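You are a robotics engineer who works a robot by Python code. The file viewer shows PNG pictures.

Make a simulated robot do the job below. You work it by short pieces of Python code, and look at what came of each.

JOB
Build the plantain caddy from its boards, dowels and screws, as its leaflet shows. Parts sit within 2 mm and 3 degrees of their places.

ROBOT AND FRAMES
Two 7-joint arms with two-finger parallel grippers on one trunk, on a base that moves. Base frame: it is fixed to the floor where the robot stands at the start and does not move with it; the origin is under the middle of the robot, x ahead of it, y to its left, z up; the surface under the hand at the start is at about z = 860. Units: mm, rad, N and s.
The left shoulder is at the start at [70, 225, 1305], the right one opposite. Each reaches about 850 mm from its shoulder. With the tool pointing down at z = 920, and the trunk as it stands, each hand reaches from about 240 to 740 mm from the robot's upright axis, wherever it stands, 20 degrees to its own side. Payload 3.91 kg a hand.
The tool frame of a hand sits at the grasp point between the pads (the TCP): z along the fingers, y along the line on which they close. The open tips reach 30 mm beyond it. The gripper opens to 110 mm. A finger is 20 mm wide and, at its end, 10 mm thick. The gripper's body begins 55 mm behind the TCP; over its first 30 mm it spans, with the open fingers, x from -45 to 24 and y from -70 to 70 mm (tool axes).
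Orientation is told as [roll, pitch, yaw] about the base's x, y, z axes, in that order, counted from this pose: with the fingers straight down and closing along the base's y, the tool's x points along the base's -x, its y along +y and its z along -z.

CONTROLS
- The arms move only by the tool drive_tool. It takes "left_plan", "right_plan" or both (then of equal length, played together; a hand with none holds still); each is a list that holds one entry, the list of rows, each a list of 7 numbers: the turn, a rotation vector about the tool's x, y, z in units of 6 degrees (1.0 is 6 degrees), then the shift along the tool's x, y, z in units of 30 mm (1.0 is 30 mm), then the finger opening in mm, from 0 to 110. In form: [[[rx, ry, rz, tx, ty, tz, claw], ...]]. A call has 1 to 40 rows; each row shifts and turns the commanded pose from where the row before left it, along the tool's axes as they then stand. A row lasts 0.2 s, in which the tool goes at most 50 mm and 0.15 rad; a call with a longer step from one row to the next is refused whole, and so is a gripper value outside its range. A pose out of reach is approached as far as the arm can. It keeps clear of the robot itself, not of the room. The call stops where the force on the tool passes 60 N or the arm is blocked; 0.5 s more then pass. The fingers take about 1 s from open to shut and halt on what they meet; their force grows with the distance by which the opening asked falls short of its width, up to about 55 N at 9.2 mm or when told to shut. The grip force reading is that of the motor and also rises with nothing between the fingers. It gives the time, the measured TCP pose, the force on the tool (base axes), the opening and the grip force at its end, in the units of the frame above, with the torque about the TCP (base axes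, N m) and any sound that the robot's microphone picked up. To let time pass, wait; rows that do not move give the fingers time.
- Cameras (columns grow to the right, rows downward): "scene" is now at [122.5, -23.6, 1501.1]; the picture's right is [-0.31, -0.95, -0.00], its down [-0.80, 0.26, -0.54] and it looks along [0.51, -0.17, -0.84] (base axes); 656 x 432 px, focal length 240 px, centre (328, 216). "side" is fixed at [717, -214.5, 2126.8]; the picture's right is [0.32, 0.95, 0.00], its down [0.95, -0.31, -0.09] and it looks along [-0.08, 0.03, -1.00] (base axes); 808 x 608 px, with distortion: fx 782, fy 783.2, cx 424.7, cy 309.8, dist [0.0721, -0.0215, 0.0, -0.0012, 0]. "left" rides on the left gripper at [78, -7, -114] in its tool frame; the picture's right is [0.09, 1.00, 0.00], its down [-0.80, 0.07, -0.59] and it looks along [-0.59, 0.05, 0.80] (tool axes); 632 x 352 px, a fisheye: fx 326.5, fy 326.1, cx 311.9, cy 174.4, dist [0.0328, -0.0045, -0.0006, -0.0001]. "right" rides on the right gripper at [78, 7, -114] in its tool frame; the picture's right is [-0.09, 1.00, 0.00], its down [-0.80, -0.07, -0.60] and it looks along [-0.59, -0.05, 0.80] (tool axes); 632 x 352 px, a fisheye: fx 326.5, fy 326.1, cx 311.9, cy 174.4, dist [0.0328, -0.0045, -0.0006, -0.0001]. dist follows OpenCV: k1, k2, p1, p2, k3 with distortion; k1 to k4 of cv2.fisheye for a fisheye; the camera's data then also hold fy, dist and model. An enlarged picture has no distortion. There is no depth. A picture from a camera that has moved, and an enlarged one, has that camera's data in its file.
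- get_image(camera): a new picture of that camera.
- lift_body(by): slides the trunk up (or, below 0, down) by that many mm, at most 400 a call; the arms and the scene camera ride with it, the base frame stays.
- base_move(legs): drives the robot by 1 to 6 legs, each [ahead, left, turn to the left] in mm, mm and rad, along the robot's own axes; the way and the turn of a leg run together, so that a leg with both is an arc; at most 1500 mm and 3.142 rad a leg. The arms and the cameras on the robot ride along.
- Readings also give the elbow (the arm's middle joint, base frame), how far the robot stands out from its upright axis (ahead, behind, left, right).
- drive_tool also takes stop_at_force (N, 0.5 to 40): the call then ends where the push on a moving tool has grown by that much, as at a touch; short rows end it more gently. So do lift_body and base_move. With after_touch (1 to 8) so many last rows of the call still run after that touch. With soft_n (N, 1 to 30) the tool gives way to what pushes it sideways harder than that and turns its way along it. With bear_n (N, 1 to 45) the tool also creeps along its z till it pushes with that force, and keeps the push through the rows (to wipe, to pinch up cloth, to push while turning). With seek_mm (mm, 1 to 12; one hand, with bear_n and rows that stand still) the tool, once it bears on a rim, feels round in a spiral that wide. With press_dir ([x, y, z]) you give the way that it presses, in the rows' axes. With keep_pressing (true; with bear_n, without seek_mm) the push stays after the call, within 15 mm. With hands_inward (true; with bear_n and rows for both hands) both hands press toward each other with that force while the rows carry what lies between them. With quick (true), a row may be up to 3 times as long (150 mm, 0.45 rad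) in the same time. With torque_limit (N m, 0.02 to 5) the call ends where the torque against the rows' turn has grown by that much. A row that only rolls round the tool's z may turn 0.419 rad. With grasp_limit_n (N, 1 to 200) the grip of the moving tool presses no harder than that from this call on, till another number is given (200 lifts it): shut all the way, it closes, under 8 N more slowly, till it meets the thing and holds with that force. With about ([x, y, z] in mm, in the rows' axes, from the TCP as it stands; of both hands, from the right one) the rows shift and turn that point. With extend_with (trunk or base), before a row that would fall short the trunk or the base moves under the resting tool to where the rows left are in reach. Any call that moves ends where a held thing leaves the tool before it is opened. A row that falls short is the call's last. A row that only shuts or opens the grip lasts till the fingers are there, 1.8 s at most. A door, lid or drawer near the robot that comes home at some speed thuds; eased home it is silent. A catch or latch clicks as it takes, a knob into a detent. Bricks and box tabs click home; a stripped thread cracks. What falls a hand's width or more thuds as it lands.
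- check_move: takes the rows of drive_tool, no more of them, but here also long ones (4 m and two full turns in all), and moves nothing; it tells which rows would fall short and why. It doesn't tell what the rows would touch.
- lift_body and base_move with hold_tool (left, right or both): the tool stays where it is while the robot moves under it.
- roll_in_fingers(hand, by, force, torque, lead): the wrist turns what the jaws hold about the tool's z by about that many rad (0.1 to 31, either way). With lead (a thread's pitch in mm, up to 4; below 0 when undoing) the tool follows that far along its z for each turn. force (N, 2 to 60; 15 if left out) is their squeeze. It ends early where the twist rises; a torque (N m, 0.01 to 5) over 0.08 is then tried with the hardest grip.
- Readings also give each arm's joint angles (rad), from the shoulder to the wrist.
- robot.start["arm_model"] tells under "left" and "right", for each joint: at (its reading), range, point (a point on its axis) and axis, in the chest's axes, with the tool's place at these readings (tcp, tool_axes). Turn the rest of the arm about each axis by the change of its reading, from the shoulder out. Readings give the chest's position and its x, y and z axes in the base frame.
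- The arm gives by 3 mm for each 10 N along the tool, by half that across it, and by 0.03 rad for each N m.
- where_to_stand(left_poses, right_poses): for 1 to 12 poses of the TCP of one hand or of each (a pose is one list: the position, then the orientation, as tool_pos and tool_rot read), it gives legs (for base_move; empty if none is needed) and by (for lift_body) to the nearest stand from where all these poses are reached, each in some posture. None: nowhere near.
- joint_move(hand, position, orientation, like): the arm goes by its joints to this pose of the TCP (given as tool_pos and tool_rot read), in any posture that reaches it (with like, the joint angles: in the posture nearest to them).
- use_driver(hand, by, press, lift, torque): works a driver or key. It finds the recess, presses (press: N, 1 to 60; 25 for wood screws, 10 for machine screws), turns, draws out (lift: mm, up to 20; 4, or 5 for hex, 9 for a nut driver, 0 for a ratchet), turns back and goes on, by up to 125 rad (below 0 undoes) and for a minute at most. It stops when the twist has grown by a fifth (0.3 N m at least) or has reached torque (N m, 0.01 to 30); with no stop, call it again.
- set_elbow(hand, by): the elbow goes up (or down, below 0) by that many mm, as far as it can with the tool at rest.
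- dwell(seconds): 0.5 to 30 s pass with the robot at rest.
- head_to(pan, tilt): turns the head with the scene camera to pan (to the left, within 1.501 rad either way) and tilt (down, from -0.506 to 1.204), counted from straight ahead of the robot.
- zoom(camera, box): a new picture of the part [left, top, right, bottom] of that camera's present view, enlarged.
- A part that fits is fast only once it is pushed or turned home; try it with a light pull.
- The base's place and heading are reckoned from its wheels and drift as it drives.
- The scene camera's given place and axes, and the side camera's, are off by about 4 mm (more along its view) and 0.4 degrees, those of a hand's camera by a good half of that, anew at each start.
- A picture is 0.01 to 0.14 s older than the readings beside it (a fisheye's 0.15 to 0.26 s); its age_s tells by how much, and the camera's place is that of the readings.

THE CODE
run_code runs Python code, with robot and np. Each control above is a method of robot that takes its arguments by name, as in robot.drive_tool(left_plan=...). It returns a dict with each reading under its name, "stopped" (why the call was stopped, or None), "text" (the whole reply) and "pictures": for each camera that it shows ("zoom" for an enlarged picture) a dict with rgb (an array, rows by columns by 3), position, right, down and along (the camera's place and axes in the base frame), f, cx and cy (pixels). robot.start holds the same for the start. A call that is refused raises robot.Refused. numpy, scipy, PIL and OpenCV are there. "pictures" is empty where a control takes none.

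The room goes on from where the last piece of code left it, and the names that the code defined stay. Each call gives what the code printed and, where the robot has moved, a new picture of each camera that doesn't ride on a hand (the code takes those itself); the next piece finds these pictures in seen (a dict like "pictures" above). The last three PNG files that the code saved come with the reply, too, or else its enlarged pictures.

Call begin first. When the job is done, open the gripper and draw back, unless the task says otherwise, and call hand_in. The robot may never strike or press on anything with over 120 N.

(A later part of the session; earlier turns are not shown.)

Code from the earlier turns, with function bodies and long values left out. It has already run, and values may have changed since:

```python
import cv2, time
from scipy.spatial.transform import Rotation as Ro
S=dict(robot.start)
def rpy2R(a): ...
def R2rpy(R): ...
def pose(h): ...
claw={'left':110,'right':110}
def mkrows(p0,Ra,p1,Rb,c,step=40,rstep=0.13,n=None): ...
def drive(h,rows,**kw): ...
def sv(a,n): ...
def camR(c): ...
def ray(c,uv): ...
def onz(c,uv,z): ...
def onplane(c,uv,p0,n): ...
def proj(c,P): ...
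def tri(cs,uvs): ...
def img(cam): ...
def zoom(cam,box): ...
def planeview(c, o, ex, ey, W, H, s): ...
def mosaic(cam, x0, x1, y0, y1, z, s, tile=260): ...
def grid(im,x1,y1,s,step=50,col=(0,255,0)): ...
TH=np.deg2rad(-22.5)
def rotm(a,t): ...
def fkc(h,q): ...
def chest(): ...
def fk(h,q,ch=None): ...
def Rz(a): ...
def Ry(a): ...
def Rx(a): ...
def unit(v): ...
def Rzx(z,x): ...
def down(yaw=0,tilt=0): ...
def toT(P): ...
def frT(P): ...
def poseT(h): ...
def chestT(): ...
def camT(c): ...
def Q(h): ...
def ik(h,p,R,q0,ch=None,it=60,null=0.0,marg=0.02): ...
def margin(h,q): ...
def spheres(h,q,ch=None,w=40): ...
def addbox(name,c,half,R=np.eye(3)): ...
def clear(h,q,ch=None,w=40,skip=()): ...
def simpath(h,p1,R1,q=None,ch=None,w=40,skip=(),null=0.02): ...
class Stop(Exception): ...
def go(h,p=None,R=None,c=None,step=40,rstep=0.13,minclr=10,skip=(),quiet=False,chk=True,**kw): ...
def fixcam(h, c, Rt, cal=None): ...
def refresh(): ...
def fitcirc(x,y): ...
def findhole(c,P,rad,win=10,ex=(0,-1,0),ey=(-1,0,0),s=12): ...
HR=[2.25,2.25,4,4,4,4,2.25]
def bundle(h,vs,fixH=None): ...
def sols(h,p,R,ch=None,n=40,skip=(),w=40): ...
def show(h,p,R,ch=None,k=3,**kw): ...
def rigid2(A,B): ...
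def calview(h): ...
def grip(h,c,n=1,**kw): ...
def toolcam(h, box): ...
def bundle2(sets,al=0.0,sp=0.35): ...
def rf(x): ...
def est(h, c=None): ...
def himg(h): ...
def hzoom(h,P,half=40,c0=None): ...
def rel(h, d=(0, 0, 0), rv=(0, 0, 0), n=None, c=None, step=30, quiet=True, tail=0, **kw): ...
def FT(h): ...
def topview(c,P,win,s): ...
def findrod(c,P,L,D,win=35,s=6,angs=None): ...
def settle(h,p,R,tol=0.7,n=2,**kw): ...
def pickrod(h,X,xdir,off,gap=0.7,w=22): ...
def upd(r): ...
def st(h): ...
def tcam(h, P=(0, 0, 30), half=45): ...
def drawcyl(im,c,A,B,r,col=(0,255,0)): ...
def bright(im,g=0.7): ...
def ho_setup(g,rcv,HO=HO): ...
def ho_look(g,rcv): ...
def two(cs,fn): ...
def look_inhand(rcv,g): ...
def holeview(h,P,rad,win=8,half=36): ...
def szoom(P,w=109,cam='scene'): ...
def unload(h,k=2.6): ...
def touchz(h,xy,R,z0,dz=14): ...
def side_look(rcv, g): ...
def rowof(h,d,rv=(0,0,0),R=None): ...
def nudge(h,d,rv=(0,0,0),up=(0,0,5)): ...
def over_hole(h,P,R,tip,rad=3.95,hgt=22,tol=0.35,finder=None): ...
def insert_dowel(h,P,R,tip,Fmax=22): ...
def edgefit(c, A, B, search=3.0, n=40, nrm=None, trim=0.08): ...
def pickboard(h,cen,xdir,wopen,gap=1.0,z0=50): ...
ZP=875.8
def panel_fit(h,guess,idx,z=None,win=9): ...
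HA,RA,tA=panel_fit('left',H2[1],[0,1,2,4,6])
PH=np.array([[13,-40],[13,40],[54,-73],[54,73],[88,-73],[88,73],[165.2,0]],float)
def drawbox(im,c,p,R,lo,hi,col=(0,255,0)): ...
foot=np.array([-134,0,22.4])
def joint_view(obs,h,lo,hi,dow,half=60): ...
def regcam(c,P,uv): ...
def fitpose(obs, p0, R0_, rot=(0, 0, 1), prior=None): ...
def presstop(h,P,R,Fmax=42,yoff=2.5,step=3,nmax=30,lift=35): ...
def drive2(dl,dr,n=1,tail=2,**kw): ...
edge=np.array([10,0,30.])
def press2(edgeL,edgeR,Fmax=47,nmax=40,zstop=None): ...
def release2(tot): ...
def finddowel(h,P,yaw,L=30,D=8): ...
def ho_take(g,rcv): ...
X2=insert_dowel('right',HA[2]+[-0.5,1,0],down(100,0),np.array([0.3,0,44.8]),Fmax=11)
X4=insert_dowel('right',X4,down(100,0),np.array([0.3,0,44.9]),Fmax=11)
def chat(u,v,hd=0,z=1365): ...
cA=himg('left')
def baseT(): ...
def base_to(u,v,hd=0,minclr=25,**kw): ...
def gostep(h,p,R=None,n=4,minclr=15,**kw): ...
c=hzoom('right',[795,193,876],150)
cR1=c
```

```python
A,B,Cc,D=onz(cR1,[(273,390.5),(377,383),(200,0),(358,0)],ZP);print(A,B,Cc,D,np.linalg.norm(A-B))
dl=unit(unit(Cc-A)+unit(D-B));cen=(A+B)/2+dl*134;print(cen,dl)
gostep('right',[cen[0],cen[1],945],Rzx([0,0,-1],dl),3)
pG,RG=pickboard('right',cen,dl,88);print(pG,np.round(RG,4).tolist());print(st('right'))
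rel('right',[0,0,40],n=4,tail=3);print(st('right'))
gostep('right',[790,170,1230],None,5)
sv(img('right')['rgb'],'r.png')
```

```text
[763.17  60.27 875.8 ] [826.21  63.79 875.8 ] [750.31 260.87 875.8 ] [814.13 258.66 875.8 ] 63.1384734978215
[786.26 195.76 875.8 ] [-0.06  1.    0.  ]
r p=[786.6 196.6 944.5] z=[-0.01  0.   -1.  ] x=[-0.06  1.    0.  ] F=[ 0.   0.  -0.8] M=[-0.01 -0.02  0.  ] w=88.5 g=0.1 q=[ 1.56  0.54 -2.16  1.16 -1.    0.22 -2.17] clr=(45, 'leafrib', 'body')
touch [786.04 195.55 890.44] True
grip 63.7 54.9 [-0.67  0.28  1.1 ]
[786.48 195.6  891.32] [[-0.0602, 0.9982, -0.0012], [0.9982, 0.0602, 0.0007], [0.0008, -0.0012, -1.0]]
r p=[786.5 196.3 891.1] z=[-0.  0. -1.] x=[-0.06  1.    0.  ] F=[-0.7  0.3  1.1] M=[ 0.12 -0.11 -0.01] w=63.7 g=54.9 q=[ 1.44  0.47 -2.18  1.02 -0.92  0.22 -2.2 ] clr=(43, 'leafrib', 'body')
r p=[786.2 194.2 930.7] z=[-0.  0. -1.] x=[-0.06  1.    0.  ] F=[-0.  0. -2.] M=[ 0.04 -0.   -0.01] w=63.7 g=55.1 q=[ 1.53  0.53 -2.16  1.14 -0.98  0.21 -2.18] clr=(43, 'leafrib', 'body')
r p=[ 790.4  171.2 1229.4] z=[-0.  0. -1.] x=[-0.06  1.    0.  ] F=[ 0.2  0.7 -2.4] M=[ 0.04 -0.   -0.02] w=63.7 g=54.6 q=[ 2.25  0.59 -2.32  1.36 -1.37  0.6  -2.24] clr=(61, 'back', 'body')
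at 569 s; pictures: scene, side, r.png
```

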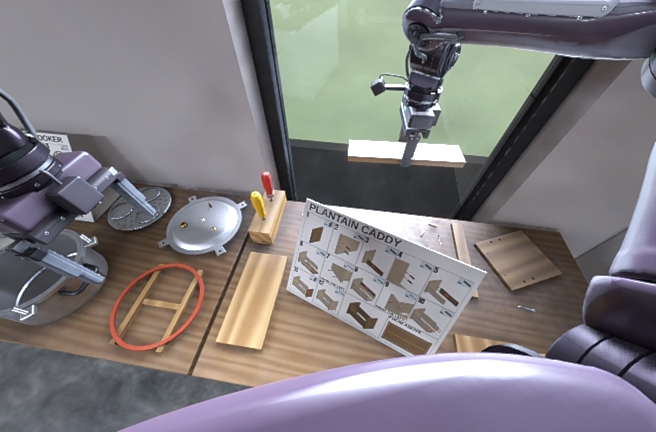

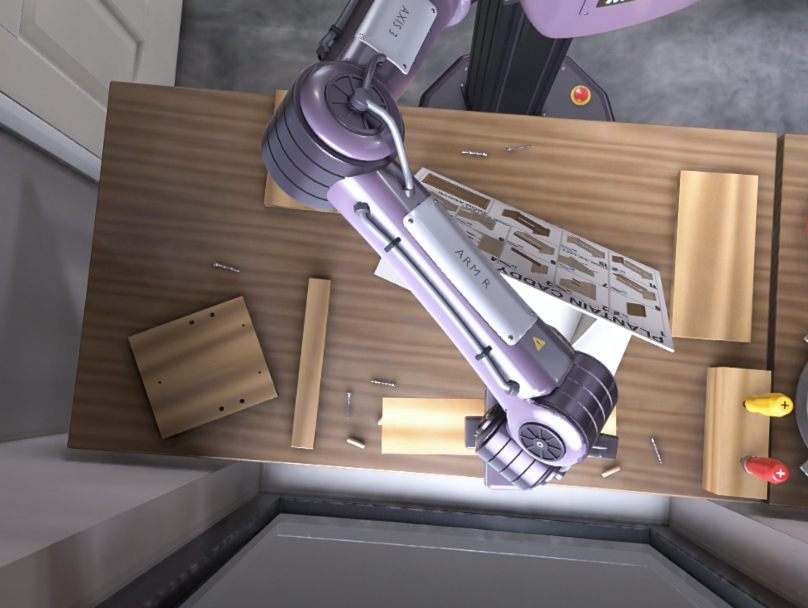

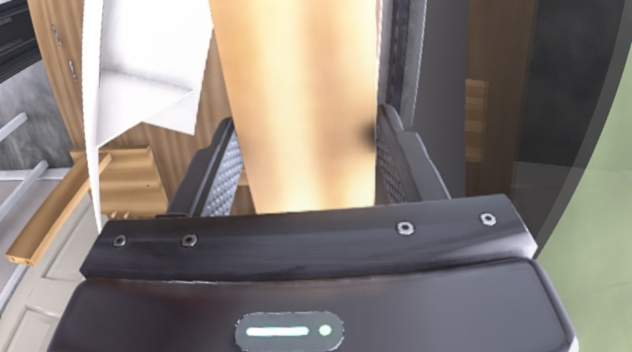

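```python
go('right',[630,170,1260],down(280,0))
base_to(0,0,0)
print(st('right'));print(st('left'))
go('right',[420,-300,1200],down(270,0))
Rrail=RA@Rzx([0,1,0],[0,0,1])
go('right',[400,-260,1150],Rrail)
go('right',[385,-240,1090],Rrail)
for R,p in[(down(-30,30),[285,-110,1000]),(down(-10,25),[280,-150,1000]),(down(-50,30),[295,-110,1000]),(down(-130,20),[450,-120,1000])]:
    show('left',p,R,k=2,n=14,w=70)
sv(img('right')['rgb'][::8,::8],'r.png')
```

```text
r p=[ 630.4  171.2 1260.6] z=[-0.   -0.01 -1.  ] x=[-0.17  0.99 -0.01] F=[ 0.1 -0.1 -2.3] M=[-0.01 -0.03  0.01] w=63.7 g=54.8 q=[ 2.6   0.82 -2.29  2.07 -1.38  0.62 -1.91] clr=(103, 'leaf', 'fing')
base [-0.4 -4.5  0.4] (102, 'leaf', 'fing', 'right') None
r p=[ 414.8 -235.  1260.9] z=[-0. -0. -1.] x=[ 0.16  0.99 -0.  ] F=[-0.9 -0.1 -2.8] M=[-0.03  0.01  0.  ] w=63.7 g=54.3 q=[ 2.61  0.82 -2.29  2.07 -1.38  0.62 -1.91] clr=(147, 'wall', 'upper')
l p=[ 378.9  257.6 1281.3] z=[-0.06 -0.17 -0.98] x=[ 0.34  0.93 -0.18] F=[-0.5 -0.  -1.6] M=[ 0.06 -0.01  0.01] w=109.7 g=0.0 q=[ 2.71  1.01 -2.32  2.08 -1.46  0.74  0.56] clr=(251, 'leaf', 'fing')
r p=[ 420.5 -299.2 1199.8] z=[-0. -0. -1.] x=[-0.  1. -0.] F=[ 0.3  0.2 -0.9] M=[ 0.02 -0.01 -0.01] w=63.7 g=55.2 q=[ 2.57  0.99 -2.46  2.06 -1.35  0.42 -2.24] clr=(112, 'wall', 'upper')
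r p=[ 401.  -259.8 1148.7] z=[ 0.01  1.   -0.  ] x=[-0.  0.  1.] F=[-0.2  0.5 -1.7] M=[-0.02 -0.01  0.01] w=63.7 g=54.9 q=[ 1.77  1.52 -2.42  1.79  0.19  1.29 -2.04] clr=(56, 'wall', 'upper')
r p=[ 385.2 -240.1 1091. ] z=[0.01 1.   0.01] x=[-0.   -0.01  1.  ] F=[ 0.4  0.6 -2.2] M=[-0.08  0.   -0.03] w=63.7 g=54.9 q=[ 1.35  1.4  -2.21  1.73  0.39  1.24 -2.06] clr=(64, 'wall', 'upper')
left [285, -110, 1000] z [ 0.43 -0.25 -0.87] x [-0.75  0.43 -0.5 ]
     0.45 [ 0.37  0.27 -1.39  2.06 -0.16 -1.53  1.07] (28, 'rail1', 'fing') elb [ 176.  289. 1091.]
     0.08 [-0.45 -0.32 -1.09  1.96  1.37 -0.84 -1.18] (28, 'rail1', 'fing') elb [ -46.  113. 1109.]
left [280, -150, 1000] z [ 0.42 -0.07 -0.91] x [-0.89  0.16 -0.42]
     0.24 [ 0.3  -0.02 -1.28  1.83 -0.55 -1.77  1.64] (56, 'rail1', 'fore') elb [ 162.  201. 1080.]
left [295, -110, 1000] z [ 0.32 -0.38 -0.87] x [-0.56  0.66 -0.5 ]
     0.45 [-0.02  0.15 -1.18  2.07  0.63 -1.38 -0.34] (1, 'rail1', 'body') elb [  68.  253. 1065.]
     0.43 [ 0.01  0.21 -1.11  2.09  0.15 -1.39  0.1 ] (1, 'rail1', 'body') elb [  77.  272. 1067.]
left [450, -120, 1000] z [-0.22 -0.26 -0.94] x [ 0.6   0.72 -0.34]
     0.33 [ 1.47 -0.08 -1.84  1.11 -1.13  0.33  0.52] (6, 'leaf', 'cam') elb [ 363.  187. 1329.]
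at 579 s; pictures: scene, side, r.png
```

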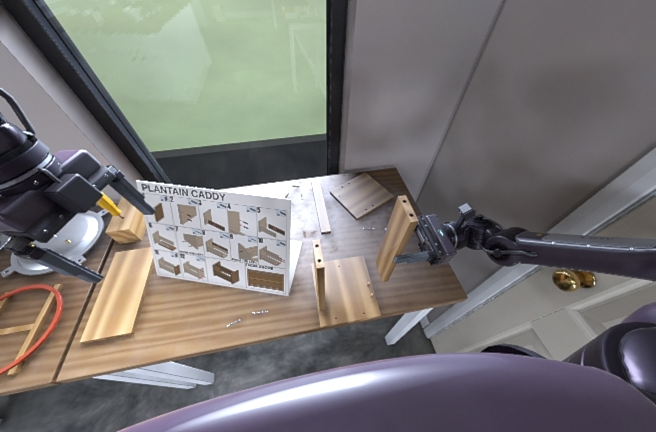

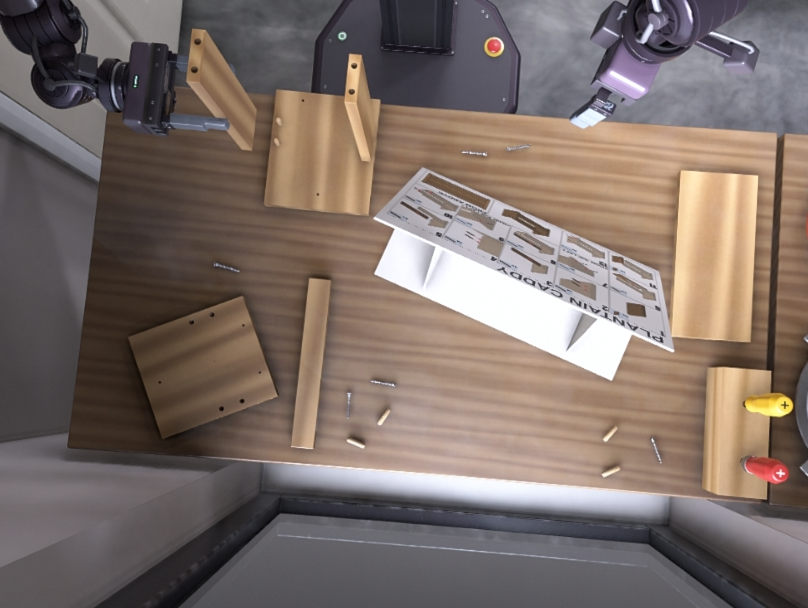

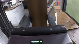

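```python
go('left',[330,180,1120],down(-90,40),c=40,quiet=True)
go('left',[285,20,1010],down(-68,47))
HA,RA,tA=panel_fit('left',HA,[0,1,6],win=8) if False else (HA,RA,tA)
D2=np.array([*X2[:2],ZP]);D4=np.array([*X4[:2],ZP]);M24=(D2+D4)/2
go('right',M24+[0,0,19+40]-Rrail@foot,Rrail,quiet=True)
pe,Re=est('right');rel('right',M24+[0,0,19+12]-Rrail@foot-pe,np.rad2deg(Ro.from_matrix(Rrail@Re.T).as_rotvec()),n=3,tail=2)
c,im,pr,Rr_=joint_view('left','right',[-134,-32,13.4],[134,32,29.4],[D2,D4],45);cJ1=c
sv(np.hstack([im,bright(c['rgb'])]),'z1.png')
cJ2=szoom(M24+[0,0,10],60);im=bright(cJ2['rgb']);sv(im,'z2.png')
cJ3=szoom(M24+[0,0,10],100,'side');im=bright(cJ3['rgb']);sv(im,'z3.png')
```

```text
l p=[ 285.9   20.3 1010.2] z=[ 0.28 -0.68 -0.68] x=[-0.26  0.63 -0.73] F=[ 0.  -1.4  0.6] M=[-0.02  0.02 -0.02] w=39.4 g=0.0 q=[ 1.24  1.02 -2.16  2.38 -0.04 -0.48  0.99] clr=(44, 'rail1', 'fing')
at 584 s; pictures: scene, side, z1.png, z2.png, z3.png
```

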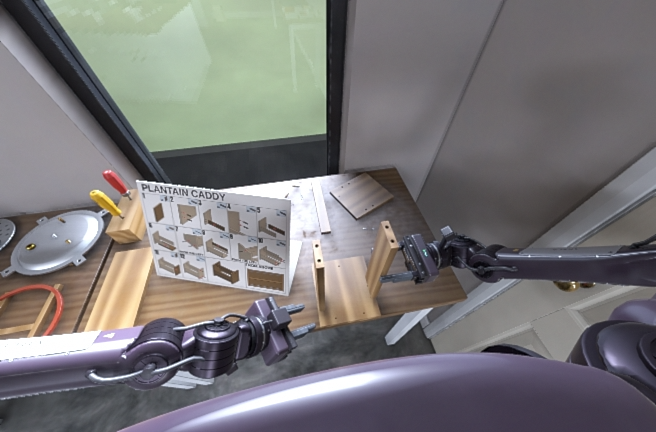

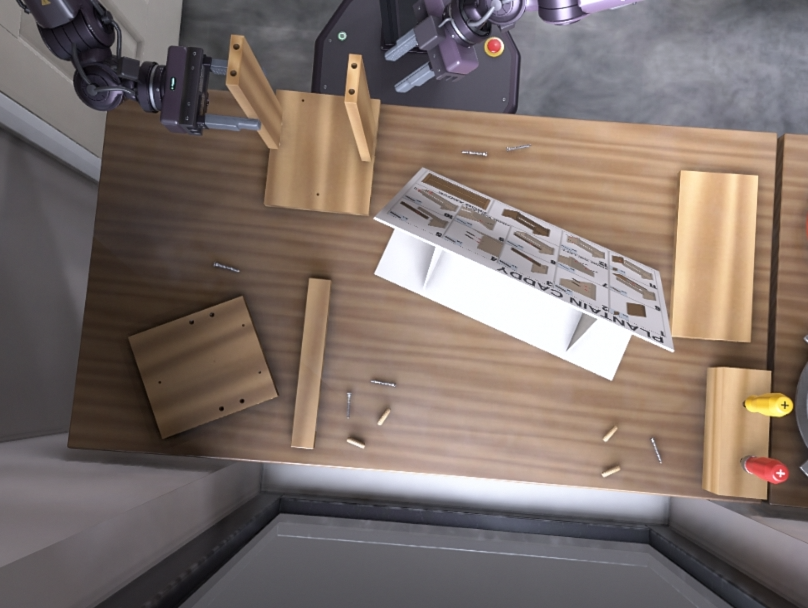

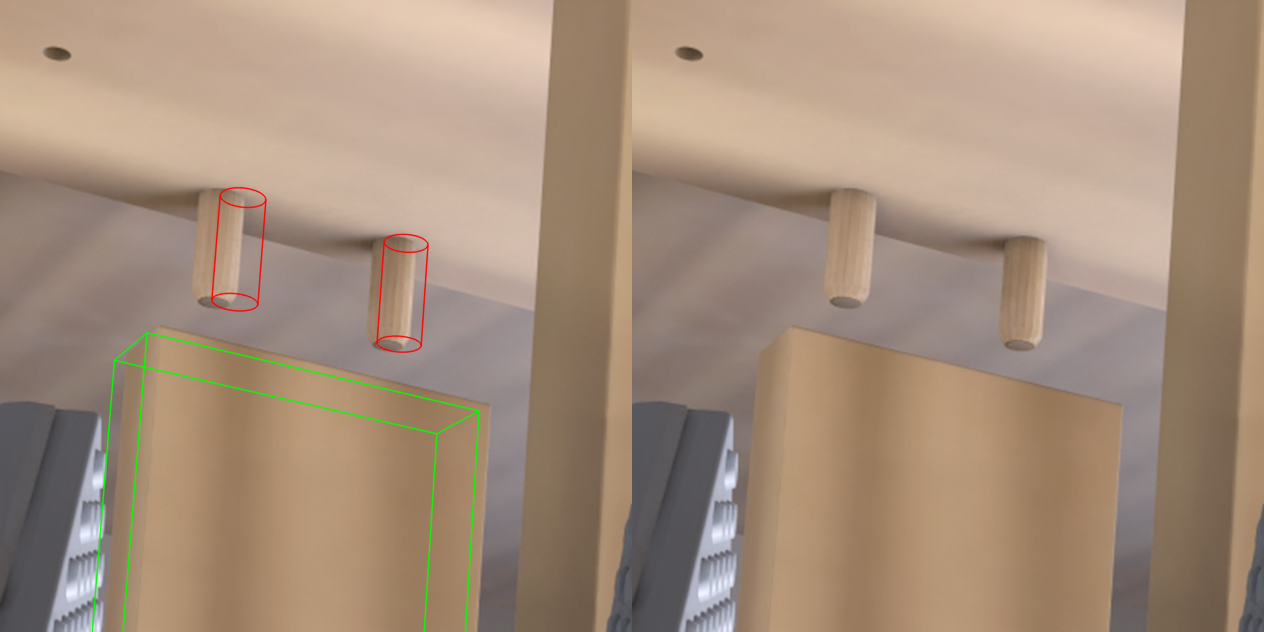

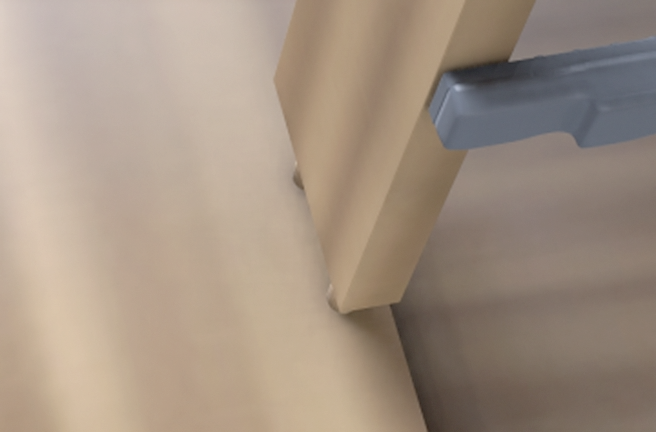

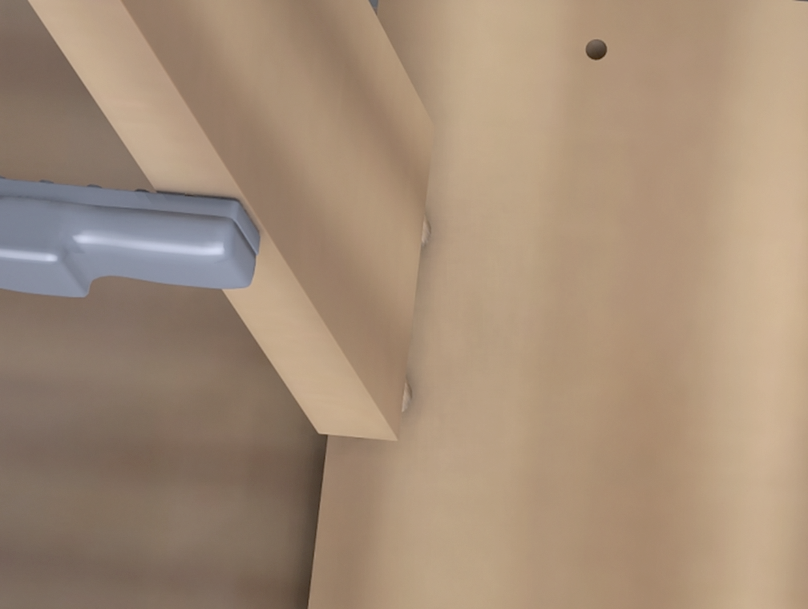

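```python
def fixedreg(cam,Hm,idx,win=14):
    # shift of a fixed camera so that the panel's holes fall on the model
    ds=[]
    for i in idx:
        c=szoom(Hm[i],60 if cam=='scene' else 100,cam);X,r,e,im=findhole(c,Hm[i],HR[i],win)
        if e<0.2 and abs(r-HR[i])<0.6: ds.append((i,X))
    print(cam,[(i,np.round(Hm[i]-X,2)) for i,X in ds]);return ds
def shifted(c,d):
    c=dict(c);c['position']=c['position']+d;return c
# left view defines the panel in the present frame
h0=onz(cJ1,(57,53),ZP);t2,t4=onz(cJ1,[(214,302),(388,345)],ZP+19)
c=hzoom('left',HA[1],30);h1=findhole(c,HA[1]+[-3,0,0],2.2,12);print(h0,t2,t4,h1[:3])
pts=[h0,t2,t4]+([h1[0]] if h1[2]<0.15 else []);ii=[0,2,4]+([1] if h1[2]<0.15 else [])
RA,tA=rigid2(PH[ii],pts);HA=np.c_[PH,np.zeros(7)]@RA.T+tA;HA[:,2]=ZP;print(HA[ii]-np.array(pts),np.rad2deg(np.arctan2(RA[1,0],RA[0,0])))
ds=fixedreg('scene',HA,[0,1,6]);dd=fixedreg('side',HA,[0,1,6])
b=shifted(cJ2,np.mean([HA[i]-X for i,X in ds if i==0],0));s3=shifted(cJ3,np.mean([HA[i]-X for i,X in dd if i==0],0))
tops=[HA[2]+[0,0,19],HA[4]+[0,0,19]];a=regcam(cJ1,tops,[(214,302),(388,345)])
obs=[(a,(0,-32,8),(159,326)),(a,(0,32,8),(490,405)),(a,(0,-32,-8),(128,353)),(b,(0,-32,8),(341,313)),(b,(0,-32,-8),(401,301)),(b,(0,32,8),(274,79)),(s3,(0,32,8),(396,440)),(s3,(0,32,-8),(319,433)),(s3,(0,-32,8),(434,122))]
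pf,Rf=fitpose(obs,pr+Rr_@foot,Rr_,(0,0,2));Rrail=RA@Rzx([0,1,0],[0,0,1])
err=np.mean(tops,0)-pf;rv=np.rad2deg(Ro.from_matrix(Rrail@Rf.T).as_rotvec());print('err',err,rv)
sv(im[::16,::16],'z1.png')
```

```text
[ 307.   -154.22  875.8 ] [ 347.94 -188.09  894.8 ] [ 382.1  -188.53  894.8 ] (array([307.78, -73.83, 875.8 ]), np.float64(2.1518073184103517), np.float64(0.010238956505197445))
[[  0.17  -0.13   0.  ]
 [ -0.15   0.29 -19.  ]
 [ -0.3    0.35 -19.  ]
 [  0.28  -0.52   0.  ]] -0.6390176138464662
scene [(0, array([-0.78, -2.07,  0.  ])), (1, array([-1.14, -2.  ,  0.  ])), (6, array([-0.67, -1.55,  0.  ]))]
side [(0, array([-1.65, -0.01,  0.  ])), (6, array([-1.69,  1.99,  0.  ]))]
  reg [-0.05 -0.09 -0.17] res 0.2
  fit [ 1.27 -0.13 -1.13  0.    0.   -0.52] res [-1.5  0.4 -2.5  0.9 -4.3  1.  -1.2 -0.4 -0.2  1.1  0.2 -0.9  3.2  2.4 -0.9  1.9  0.5  3.9]
err [-2.03  0.03 -9.95] [ 0.23 -0.05  0.56]
at 584 s; pictures: z1.png
```

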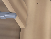

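```python
rel('right',[-2.1,0.1,-6],[0,0,0.3],n=3,tail=2)
z0=est('right')[0][2]-4
c0,im0,pr,Rr_=joint_view('left','right',[-134,-32,13.4],[134,32,29.4],[HA[2],HA[4]],45)
r=rel('right',[0,0,-16],n=16,stop_at_force=5)
rel('right',[0,0,-0.5],tail=3);print(st('right'),'depth',z0-est('right')[0][2])
c,im,pr,Rr_=joint_view('left','right',[-134,-32,13.4],[134,32,29.4],[HA[2],HA[4]],45)
sv(np.hstack([im0,im]),'z1.png')
```

```text
r p=[ 364.4 -209.6 1027.7] z=[ 0.01  1.   -0.01] x=[0.   0.01 1.  ] F=[ 1.1 -1.1 -0.9] M=[-0.18 -0.1   0.  ] w=63.7 g=55.1 q=[ 1.09  1.26 -2.11  1.65  0.45  1.17 -2.15] clr=(74, 'wall', 'upper') depth 3.4473089152252214
at 589 s; pictures: scene, side, z1.png
```

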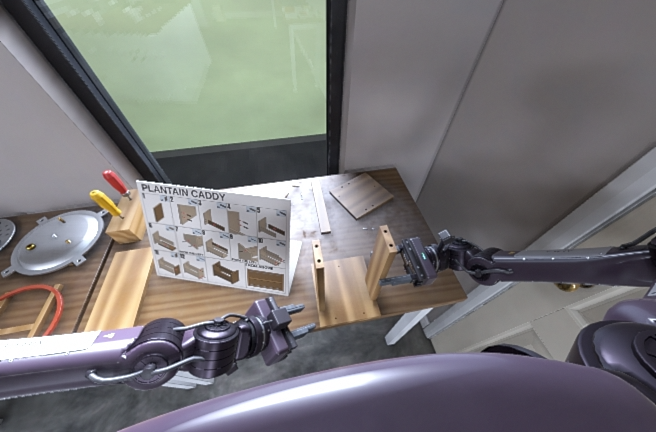

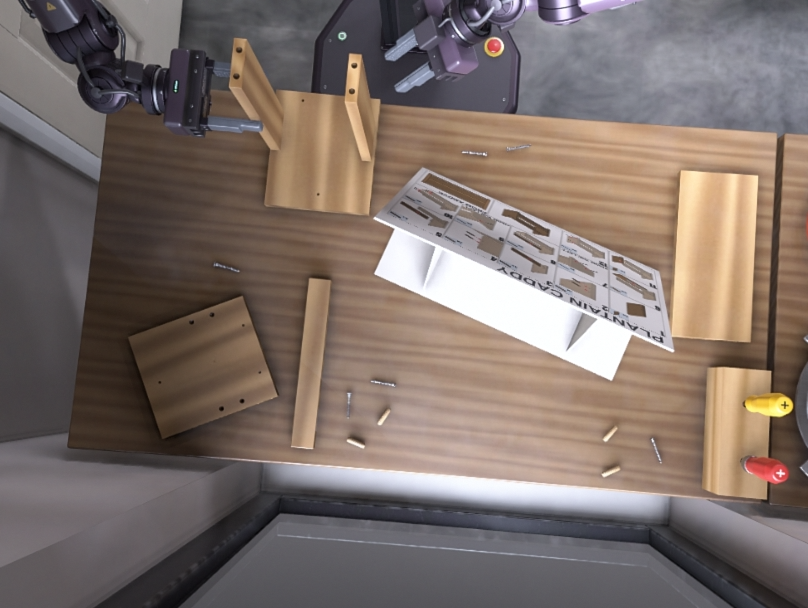

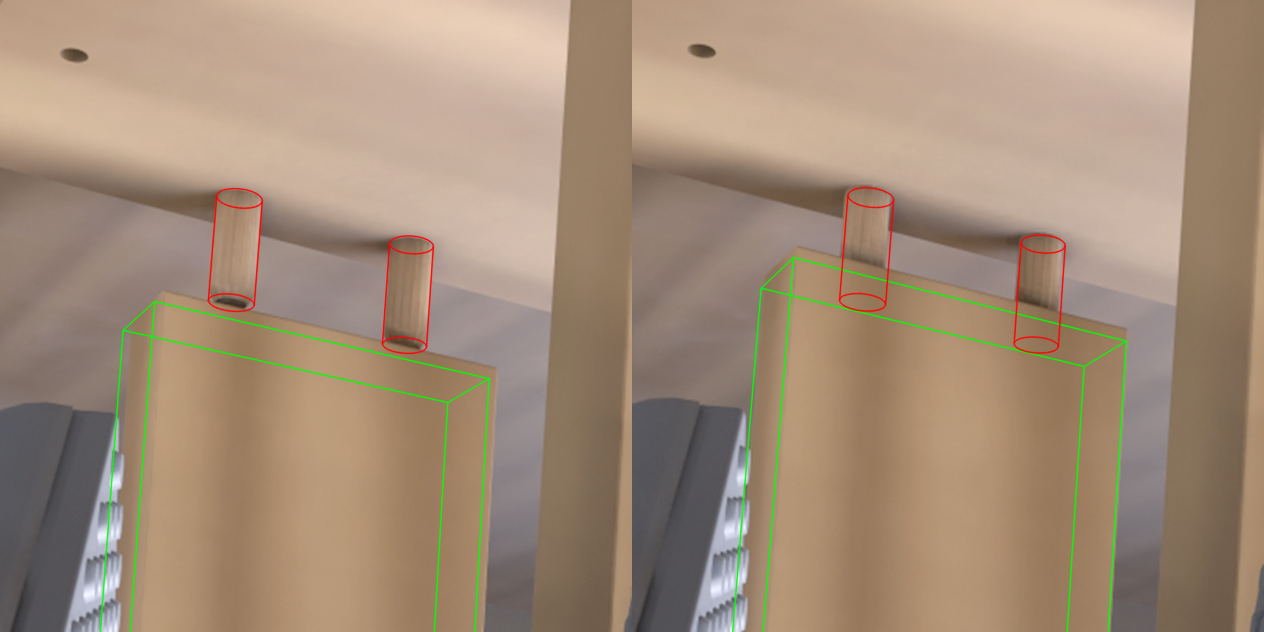

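```python
for i in range(16):
    rel('right',[0,0,-1.5],n=1,tail=2);p,R=est('right');F=FT('right')
    if F[2]>25: break
dep=z0-p[2];print(dep,F);unload('right',4.0)
grip('right',90);rel('right',[0,-55,0],n=3)
addbox('rail1',(HA[3]+HA[5])/2+[0,0,134],[33,9,135]);addbox('rail2',(HA[2]+HA[4])/2+[0,0,140],[33,9,140])
go('right',[380,-290,1220],down(270,50),quiet=True)
go('right',[372,-215,1260],down(270,0),c=60,quiet=True)
M24=(HA[2]+HA[4])/2;zt=ZP+268+19-dep+1.5
a=holeview('right',[HA[2][0],HA[2][1],zt],3.95)[0];b=holeview('right',[HA[4][0],HA[4][1],zt],3.95)[0];print(a,b,np.linalg.norm(a-b),M24)
Ptop=(a+b)/2
RL_=down(-90,35);RR_=down(90,50)
go('right',[385,-250,1270],down(180,0),c=0,quiet=True)
go('right',Ptop+[-17,-30,40]-RR_@edge,RR_)
go('left',[310,120,1150],down(-90,40),c=0,quiet=True)
go('left',[370,60,1270],RL_,quiet=True)
go('left',Ptop+[17,0,60]-RL_@edge,RL_,skip=('rail2',),quiet=True)
for h,R,du in(('left',RL_,17),('right',RR_,-17)):
    go(h,Ptop+[du,0,12]-R@edge,R,skip=('rail2',));settle(h,Ptop+[du,0,10]-R@edge,R,tol=1.2)
    p,Re=est(h);print(p+Re@edge-Ptop)
sv(bright(szoom(Ptop,160)['rgb']),'z1.png')
```

```text
8.965718289981396 [-0.52 -6.66 26.17]
[ 346.87 -187.1  1155.33] [ 381.17 -187.51 1155.33] 34.29856590626115 [ 364.8  -187.99  875.8 ]
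r p=[ 346.4 -235.3 1221.5] z=[ 0.    0.77 -0.64] x=[ 0.   -0.64 -0.77] F=[ 0.7 -0.9 -0.3] M=[ 0.01 -0.01  0.01] w=0.0 g=40.1 q=[ 2.29  1.73 -2.06  2.23 -1.23  0.76  0.79] clr=(50, 'rail2', 'fing')
l p=[ 382.1 -177.4 1197.8] z=[-0.   -0.57 -0.82] x=[ 0.    0.82 -0.57] F=[ 0.7 -0.4 -0.1] M=[0.06 0.   0.01] w=0.0 g=42.5 q=[ 1.88  0.18 -1.72  1.83 -0.78  0.18  1.78] clr=(19, 'rail2', 'fing')
[16.77 -0.03 10.33]
r p=[ 347.9 -203.6 1193.9] z=[-0.    0.76 -0.65] x=[ 0.   -0.65 -0.76] F=[ 0.1 -0.3 -0.2] M=[0.01 0.03 0.05] w=0.0 g=39.3 q=[ 2.22  1.68 -2.13  2.29 -1.06  0.66  0.86] clr=(18, 'rail2', 'fing')
[-18.11   0.29  10.27]
at 625 s; pictures: scene, side, z1.png
```

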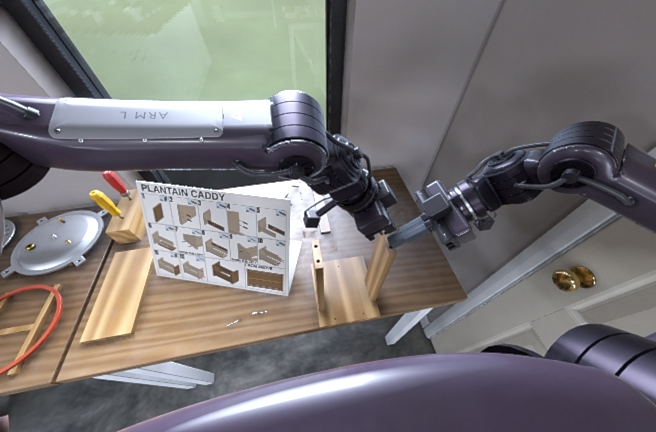

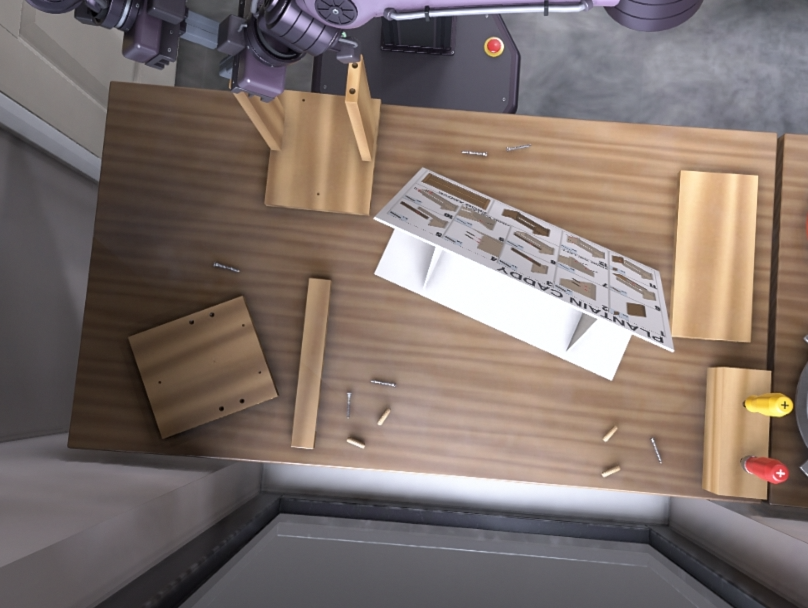

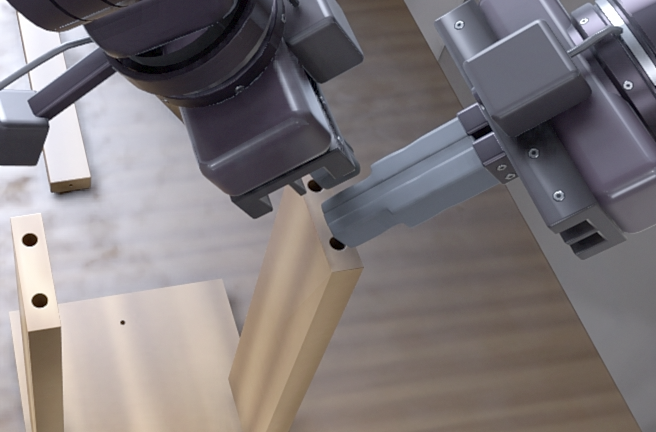

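```python
tot=press2(edge,edge);print(tot)
sv(bright(szoom(M24,80)['rgb']),'z1.png')
release2(tot);drive2([0,30,40],[0,-30,30],n=3)
```

```text
[1156.  1155.6] [-0.05  0.31  3.89] [-0.38 -0.31  5.16]
[1156.3 1155.3] [-0.5   1.05  7.59] [ 0.93 -1.11 10.75]
[1155.  1155.8] [ 0.32  0.65 12.1 ] [-0.67 -0.48 15.78]
[1154.5 1154.5] [-0.14  1.5  14.19] [ 0.3  -1.1  19.42]
[1154.  1153.7] [ 1.02  1.21 15.76] [-1.23 -0.85 21.63]
[1152.3 1153.2] [-0.24  1.43 17.97] [-0.09 -1.23 23.82]
[1151.3 1152.2] [ 0.75 -0.95 19.45] [-0.71  1.14 25.92]
[1151.5 1150.9] [-0.52 -0.31 22.41] [-0.02  0.73 27.35]
[1149.6 1150.7] [-0.16 -0.35 23.92] [ 0.03  0.22 31.35]
[1148.2 1148.5] [-0.01 -0.2  25.42] [-0.28 -0.02 34.5 ]
[1148. 1148.] [ 0.62  0.41 27.05] [-0.85 -0.77 36.65]
[1146.6 1147.1] [ 0.93 -0.03 28.56] [-0.87 -0.71 39.91]
[1145.9 1145.4] [ 1.31  0.6  30.53] [-1.06 -1.37 41.85]
[1144.7 1145.1] [ 0.36  0.88 32.09] [-0.64 -2.07 43.91]
[1143.9 1145.3] [ 0.77  0.3  34.61] [-0.66 -1.81 44.49]
[1144.  1144.7] [-0.16  0.5  38.47] [ 0.38 -0.59 46.91]
[1143.8 1144.8] [-0.28 -0.34 41.34] [ 1.69 -0.24 46.29]
[1143.9 1144.8] [ 0.74  1.29 44.64] [ 1.64 -1.29 46.74]
[1143.8 1144.7] [ 1.86  0.5  45.69] [ 1.05 -0.88 49.98]
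[1143.5 1144.7] [ 0.15 -0.66 47.26] [ 2.06 -0.22 49.21]
{'left': array([  0.9 ,   0.99, -37.91]), 'right': array([ -0.16,  -1.59, -31.95])}
at 652 s; pictures: scene, side, z1.png
```

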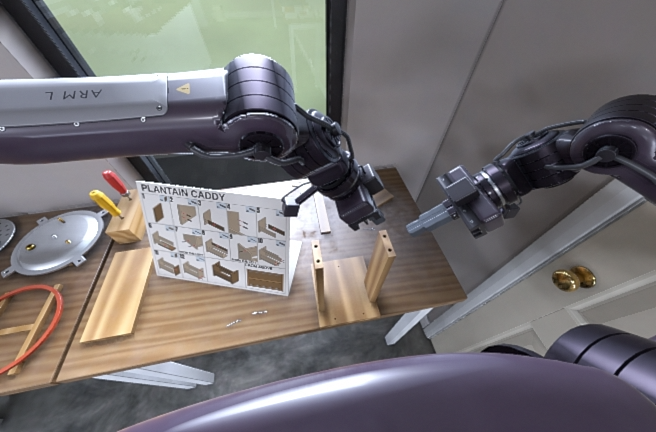

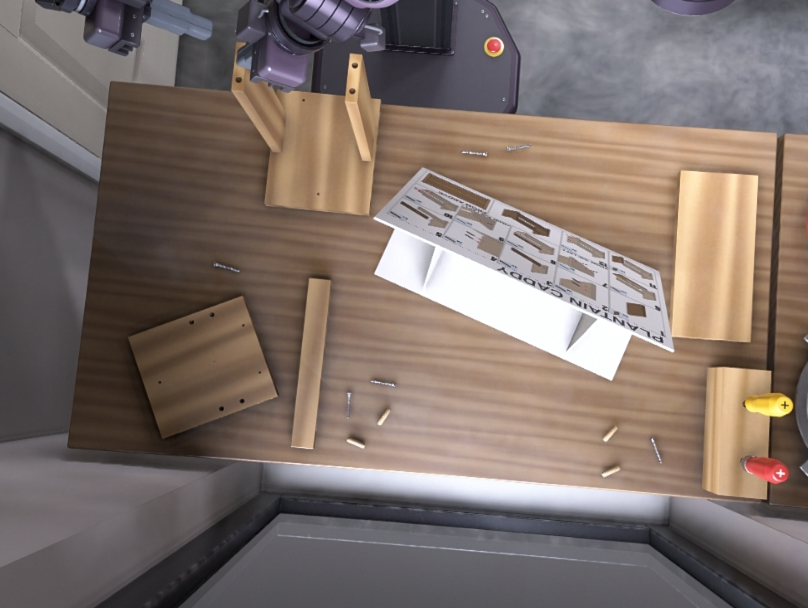

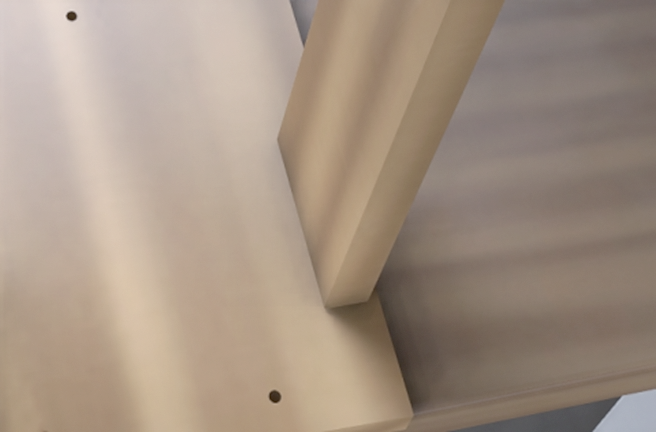

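```python
addbox('rail2',(HA[2]+HA[4])/2+[0,0,134],[33,9,135])
go('left',[380,100,1290],down(-90,35),quiet=True);go('left',[360,300,1200],down(-100,20),quiet=True)
go('right',[390,-300,1240],down(130,20),quiet=True)
def simseq(h,q,poses,ch,w=30,skip=()):
    out=[];mm=9
    for p,R in poses:
        q,e,c=simpath(h,np.array(p,float),R,q,ch,w,skip,null=0.05);out.append((e,c));mm=min(mm,margin(h,q).min())
    return q,max(o[0] for o in out),min(o[1] for o in out),round(mm,2)
def flipposes(g0,R0_,cen0,cen1,sgn,n=6):
    P=[]
    for k in range(n+1):
        Rr=Rx(sgn*180*k/n);P.append((np.array(cen1)+Rr@(np.array(g0)-cen0),Rr@R0_))
    return P
g0=np.array([353,-188,945.]);cen0=np.array([353,-115,945.])
for yaw in(0,):
  for (u,v,z) in[(-100,0,1365),(-180,0,1365),(-180,0,1305),(-250,0,1305),(-180,0,1245)]:
    ch=chat(u,v,0,z)
    for x0,sgn in(([0,0,1],-1),([0,0,1],1),([0,0,-1],1),([0,0,-1],-1)):
        R=Rzx([1,0,0],x0);s=[o for o in sols('right',g0-[70,0,0],R,ch,n=10,skip=('rail2',)) if o[1][2]<0 and o[1][0]<2]
        for m,q,c in s[:1]:
            ps=[(g0,R)]+flipposes(g0,R,cen0,[370,-160,1110],sgn);ps+=[(np.array([420,-97,1062.]),ps[-1][1])]
            q2,e,c,mm=simseq('right',q,ps,ch,skip=('rail1','rail2'))
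            if e<0.01: print(u,v,z,x0,sgn,q,'->',q2,c,mm)
sv(img('right')['rgb'][::8,::8],'r.png')
```

```text
-100 0 1365 [0, 0, 1] 1 [-0.26  0.64 -1.05  1.7   1.18  0.16 -2.6 ] -> [-0.17  0.23 -0.67  1.86  0.69 -0.06  0.05] (37, 'table', 'blk') 0.34
-100 0 1365 [0, 0, -1] 1 [-0.73 -0.   -0.11  1.81  0.09  0.48 -0.03] -> [-0.39 -0.21 -0.27  1.89  0.17  0.06  2.86] (41, 'table', 'cam') 0.15
-100 0 1365 [0, 0, -1] -1 [-0.41  0.56 -0.83  1.73  1.01  0.25  0.46] -> [ 0.38  0.56 -1.39  1.78  1.25 -0.4  -2.76] (41, 'table', 'cam') 0.02
-180 0 1365 [0, 0, 1] 1 [ 0.05  0.65 -1.21  1.56  1.18 -0.04 -2.49] -> [ 0.08  0.19 -0.66  1.63  0.65 -0.13  0.16] (37, 'table', 'blk') 0.42
-180 0 1365 [0, 0, -1] 1 [-0.29  0.44 -0.67  1.64  0.78  0.21  0.41] -> [-0.12 -0.26 -0.17  1.67  0.14  0.02  2.86] (41, 'table', 'cam') 0.14
-180 0 1365 [0, 0, -1] -1 [-0.44  0.19 -0.32  1.68  0.39  0.33  0.16] -> [ 0.49  0.48 -1.29  1.57  1.04 -0.43 -2.6 ] (41, 'table', 'cam') 0.15
-180 0 1305 [0, 0, 1] 1 [-0.09  0.71 -1.01  1.83  1.06 -0.06 -2.66] -> [ 0.09  0.2  -0.64  1.79  0.64 -0.27  0.07] (37, 'table', 'blk') 0.4
-180 0 1305 [0, 0, -1] 1 [-0.47  0.32 -0.4   1.89  0.5   0.16  0.18] -> [-0.11 -0.23 -0.25  1.82  0.22 -0.14  2.85] (41, 'table', 'cam') 0.15
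-180 0 1305 [0, 0, -1] -1 [-0.44  0.37 -0.45  1.89  0.57  0.14  0.22] -> [ 0.62  0.56 -1.36  1.73  1.08 -0.6  -2.64] (41, 'table', 'cam') 0.07
-250 0 1305 [0, 0, 1] 1 [ 0.04  0.62 -0.93  1.68  0.91 -0.11 -2.61] -> [ 0.25  0.09 -0.53  1.55  0.5  -0.23  0.1 ] (37, 'table', 'blk') 0.48
-250 0 1305 [0, 0, -1] 1 [ 0.31  0.73 -1.32  1.64  1.13 -0.27  0.68] -> [ 0.13 -0.28 -0.14  1.58  0.18 -0.13  2.86] (41, 'table', 'cam') 0.12
-250 0 1305 [0, 0, -1] -1 [ 0.08  0.64 -0.98  1.68  0.94 -0.13  0.56] -> [ 0.99  0.53 -1.68  1.48  0.95 -0.76 -2.22] (41, 'table', 'cam') 0.34
-180 0 1245 [0, 0, 1] 1 [-0.09  0.79 -0.98  2.04  1.07 -0.17 -2.75] -> [ 0.16  0.21 -0.64  1.91  0.67 -0.43  0.  ] (37, 'table', 'blk') 0.28
-180 0 1245 [0, 0, -1] 1 [-0.41  0.53 -0.55  2.08  0.7  -0.03  0.23] -> [-0.04 -0.2  -0.32  1.94  0.33 -0.31  2.83] (41, 'table', 'cam') 0.17
-180 0 1245 [0, 0, -1] -1 [-0.44  0.48 -0.49  2.08  0.64 -0.02  0.2 ] -> [ 0.85  0.63 -1.51  1.85  1.14 -0.8  -2.63] (41, 'table', 'cam') 0.02
at 658 s; pictures: scene, side, r.png
```

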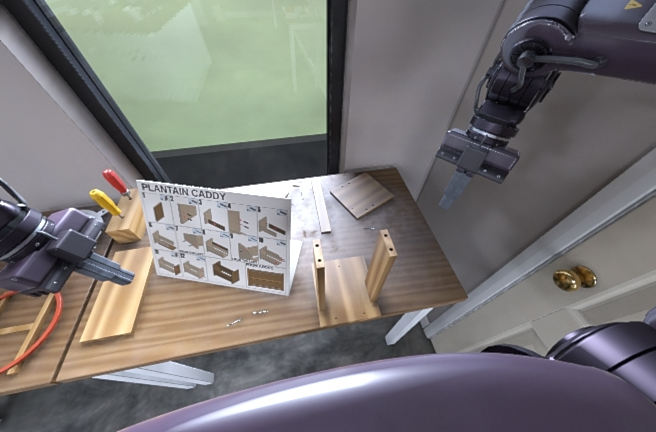

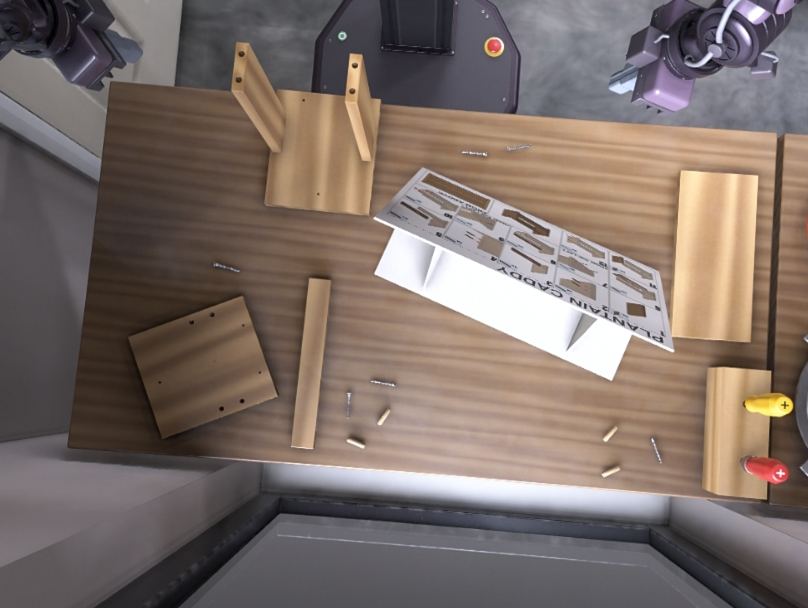

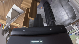

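```python
base_to(-180,0,0)
go('right',[260,-300,1150],down(200,0),c=40,quiet=True)
go('right',[260,-290,1100],down(270,30),quiet=True)
go('right',[260,-260,1040],Rzx([0.5,0.87,0],[0,0,1]))
Rf0=RA@Rzx([1,0,0],[0,0,1])
go('right',[262,-188,960],Rf0)
c=hzoom('right',[320,-160,876],100);im=bright(c['rgb'])
drawbox(im,c,tA+[0,0,ZP],RA,[0,-84,-16],[190,84,0]);drawbox(im,c,tA+[0,0,ZP],RA,[39,-81,0],[103,-65,268])
sv(im,'z1.png');sv(img('right')['rgb'],'r.png');cF=c
```

```text
base [-180.2    0.6    0.2] (109, 'wall', 'upper', 'right') None
r p=[ 261.9 -262.2 1041.2] z=[ 0.5   0.87 -0.  ] x=[-0.  0.  1.] F=[ 0.1 -0.6 -1. ] M=[ 0.06 -0.01  0.02] w=40.1 g=0.0 q=[ 1.03  1.31 -2.11  1.64  0.88  0.77 -1.84] clr=(62, 'rail2', 'fing')
r p=[ 260.  -186.   960.4] z=[ 1.   -0.01 -0.  ] x=[0. 0. 1.] F=[ 0.1  0.2 -0.4] M=[ 0.04  0.02 -0.06] w=40.1 g=0.0 q=[ 0.29  0.73 -1.63  1.63  1.46 -0.24 -2.47] clr=(45, 'rail2', 'fing')
at 672 s; pictures: scene, side, z1.png, r.png
```

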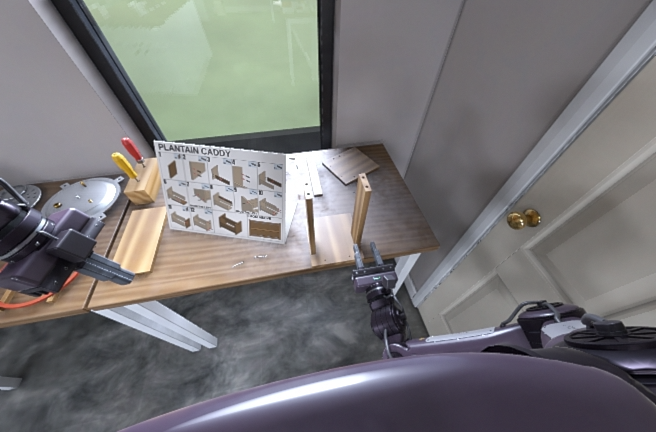

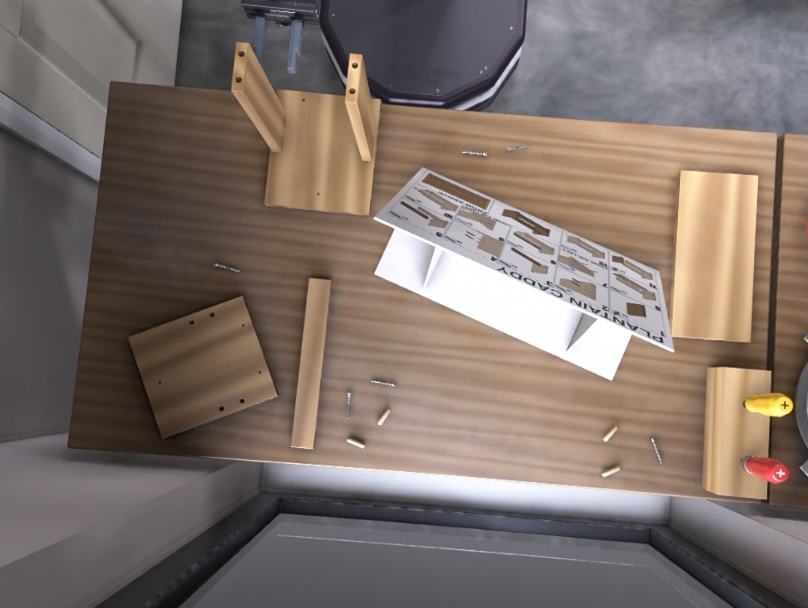

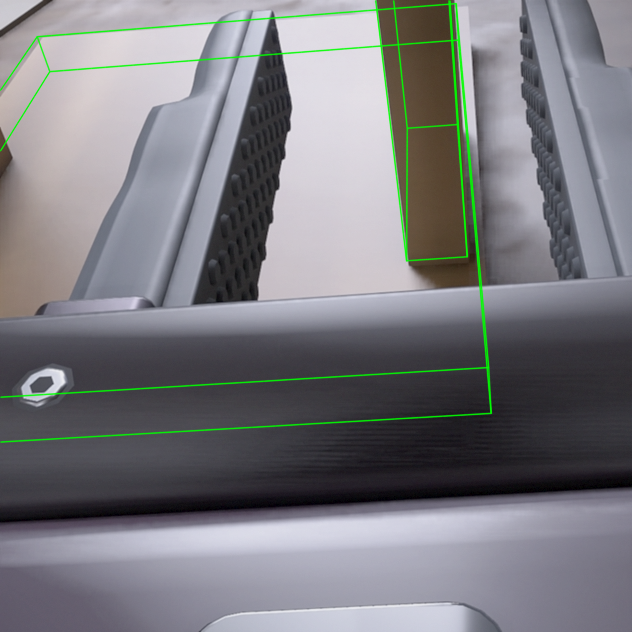

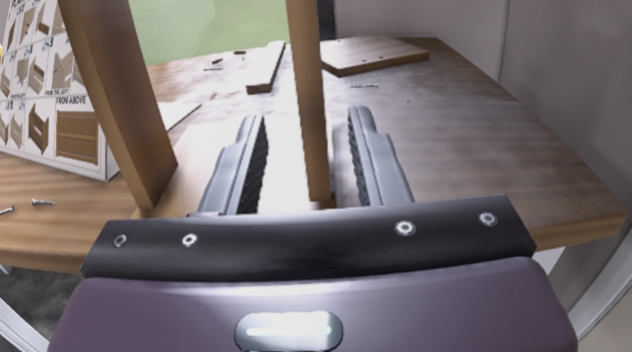

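```python
g0=tA+RA@[64,-73,0]+[0,0,945]
pe,Re=est('right');rel('right',g0-[70,0,0]-pe,np.rad2deg(Ro.from_matrix(Rf0@Re.T).as_rotvec()),n=3,tail=1)
pe,Re=est('right');r=rel('right',g0-pe,n=14,stop_at_force=4);print(st('right'))
if r['stopped']: raise Stop('touch')
grip('right',0,3);print(st('right'))
pG,RG=est('right');cb=tcam('right',(0,0,10),60)
# assembly frame (origin: middle of the bottom edge on the inner face; axes H,W,L) in the tool frame
ASM_in=(RG.T@(tA+[0,0,ZP]-pG),RG.T@RA);print(ASM_in)
rel('right',[0,0,25],n=10,tail=5);print(st('right'))
ca=tcam('right',(0,0,10),60)
sv(np.hstack([bright(cb['rgb']),bright(ca['rgb'])]),'z1.png')
sv(bright(szoom(g0+[0,70,30],170)['rgb']),'z2.png')
```

```text
r p=[ 357.8 -189.7  944.7] z=[ 1.   -0.01 -0.  ] x=[ 0. -0.  1.] F=[ 0.1  0.7 -0.2] M=[-0.02  0.01  0.02] w=40.1 g=0.0 q=[ 0.31  0.62 -1.35  1.4   1.15 -0.19 -2.34] clr=(6, 'rail2', 'fing')
r p=[ 358.5 -190.   945.7] z=[ 1.   -0.01  0.01] x=[-0.01 -0.    1.  ] F=[-0.3  1.  -0.2] M=[ 0.   -0.01  0.01] w=15.5 g=55.0 q=[ 0.31  0.61 -1.35  1.39  1.16 -0.18 -2.34] clr=(4, 'rail2', 'fing')
(array([-69.62, -74.65, -64.5 ]), array([[-0., -0.,  1.],
       [-0., -1., -0.],
       [ 1., -0.,  0.]]))
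r p=[ 358.5 -189.8  971.3] z=[ 1.   -0.01 -0.  ] x=[ 0. -0.  1.] F=[-0.2 -0.1 -7.7] M=[-0.53  0.08  0.01] w=15.5 g=54.6 q=[ 0.31  0.67 -1.35  1.52  1.15 -0.23 -2.39] clr=(4, 'rail2', 'fing')
at 682 s; pictures: scene, side, z1.png, z2.png
```

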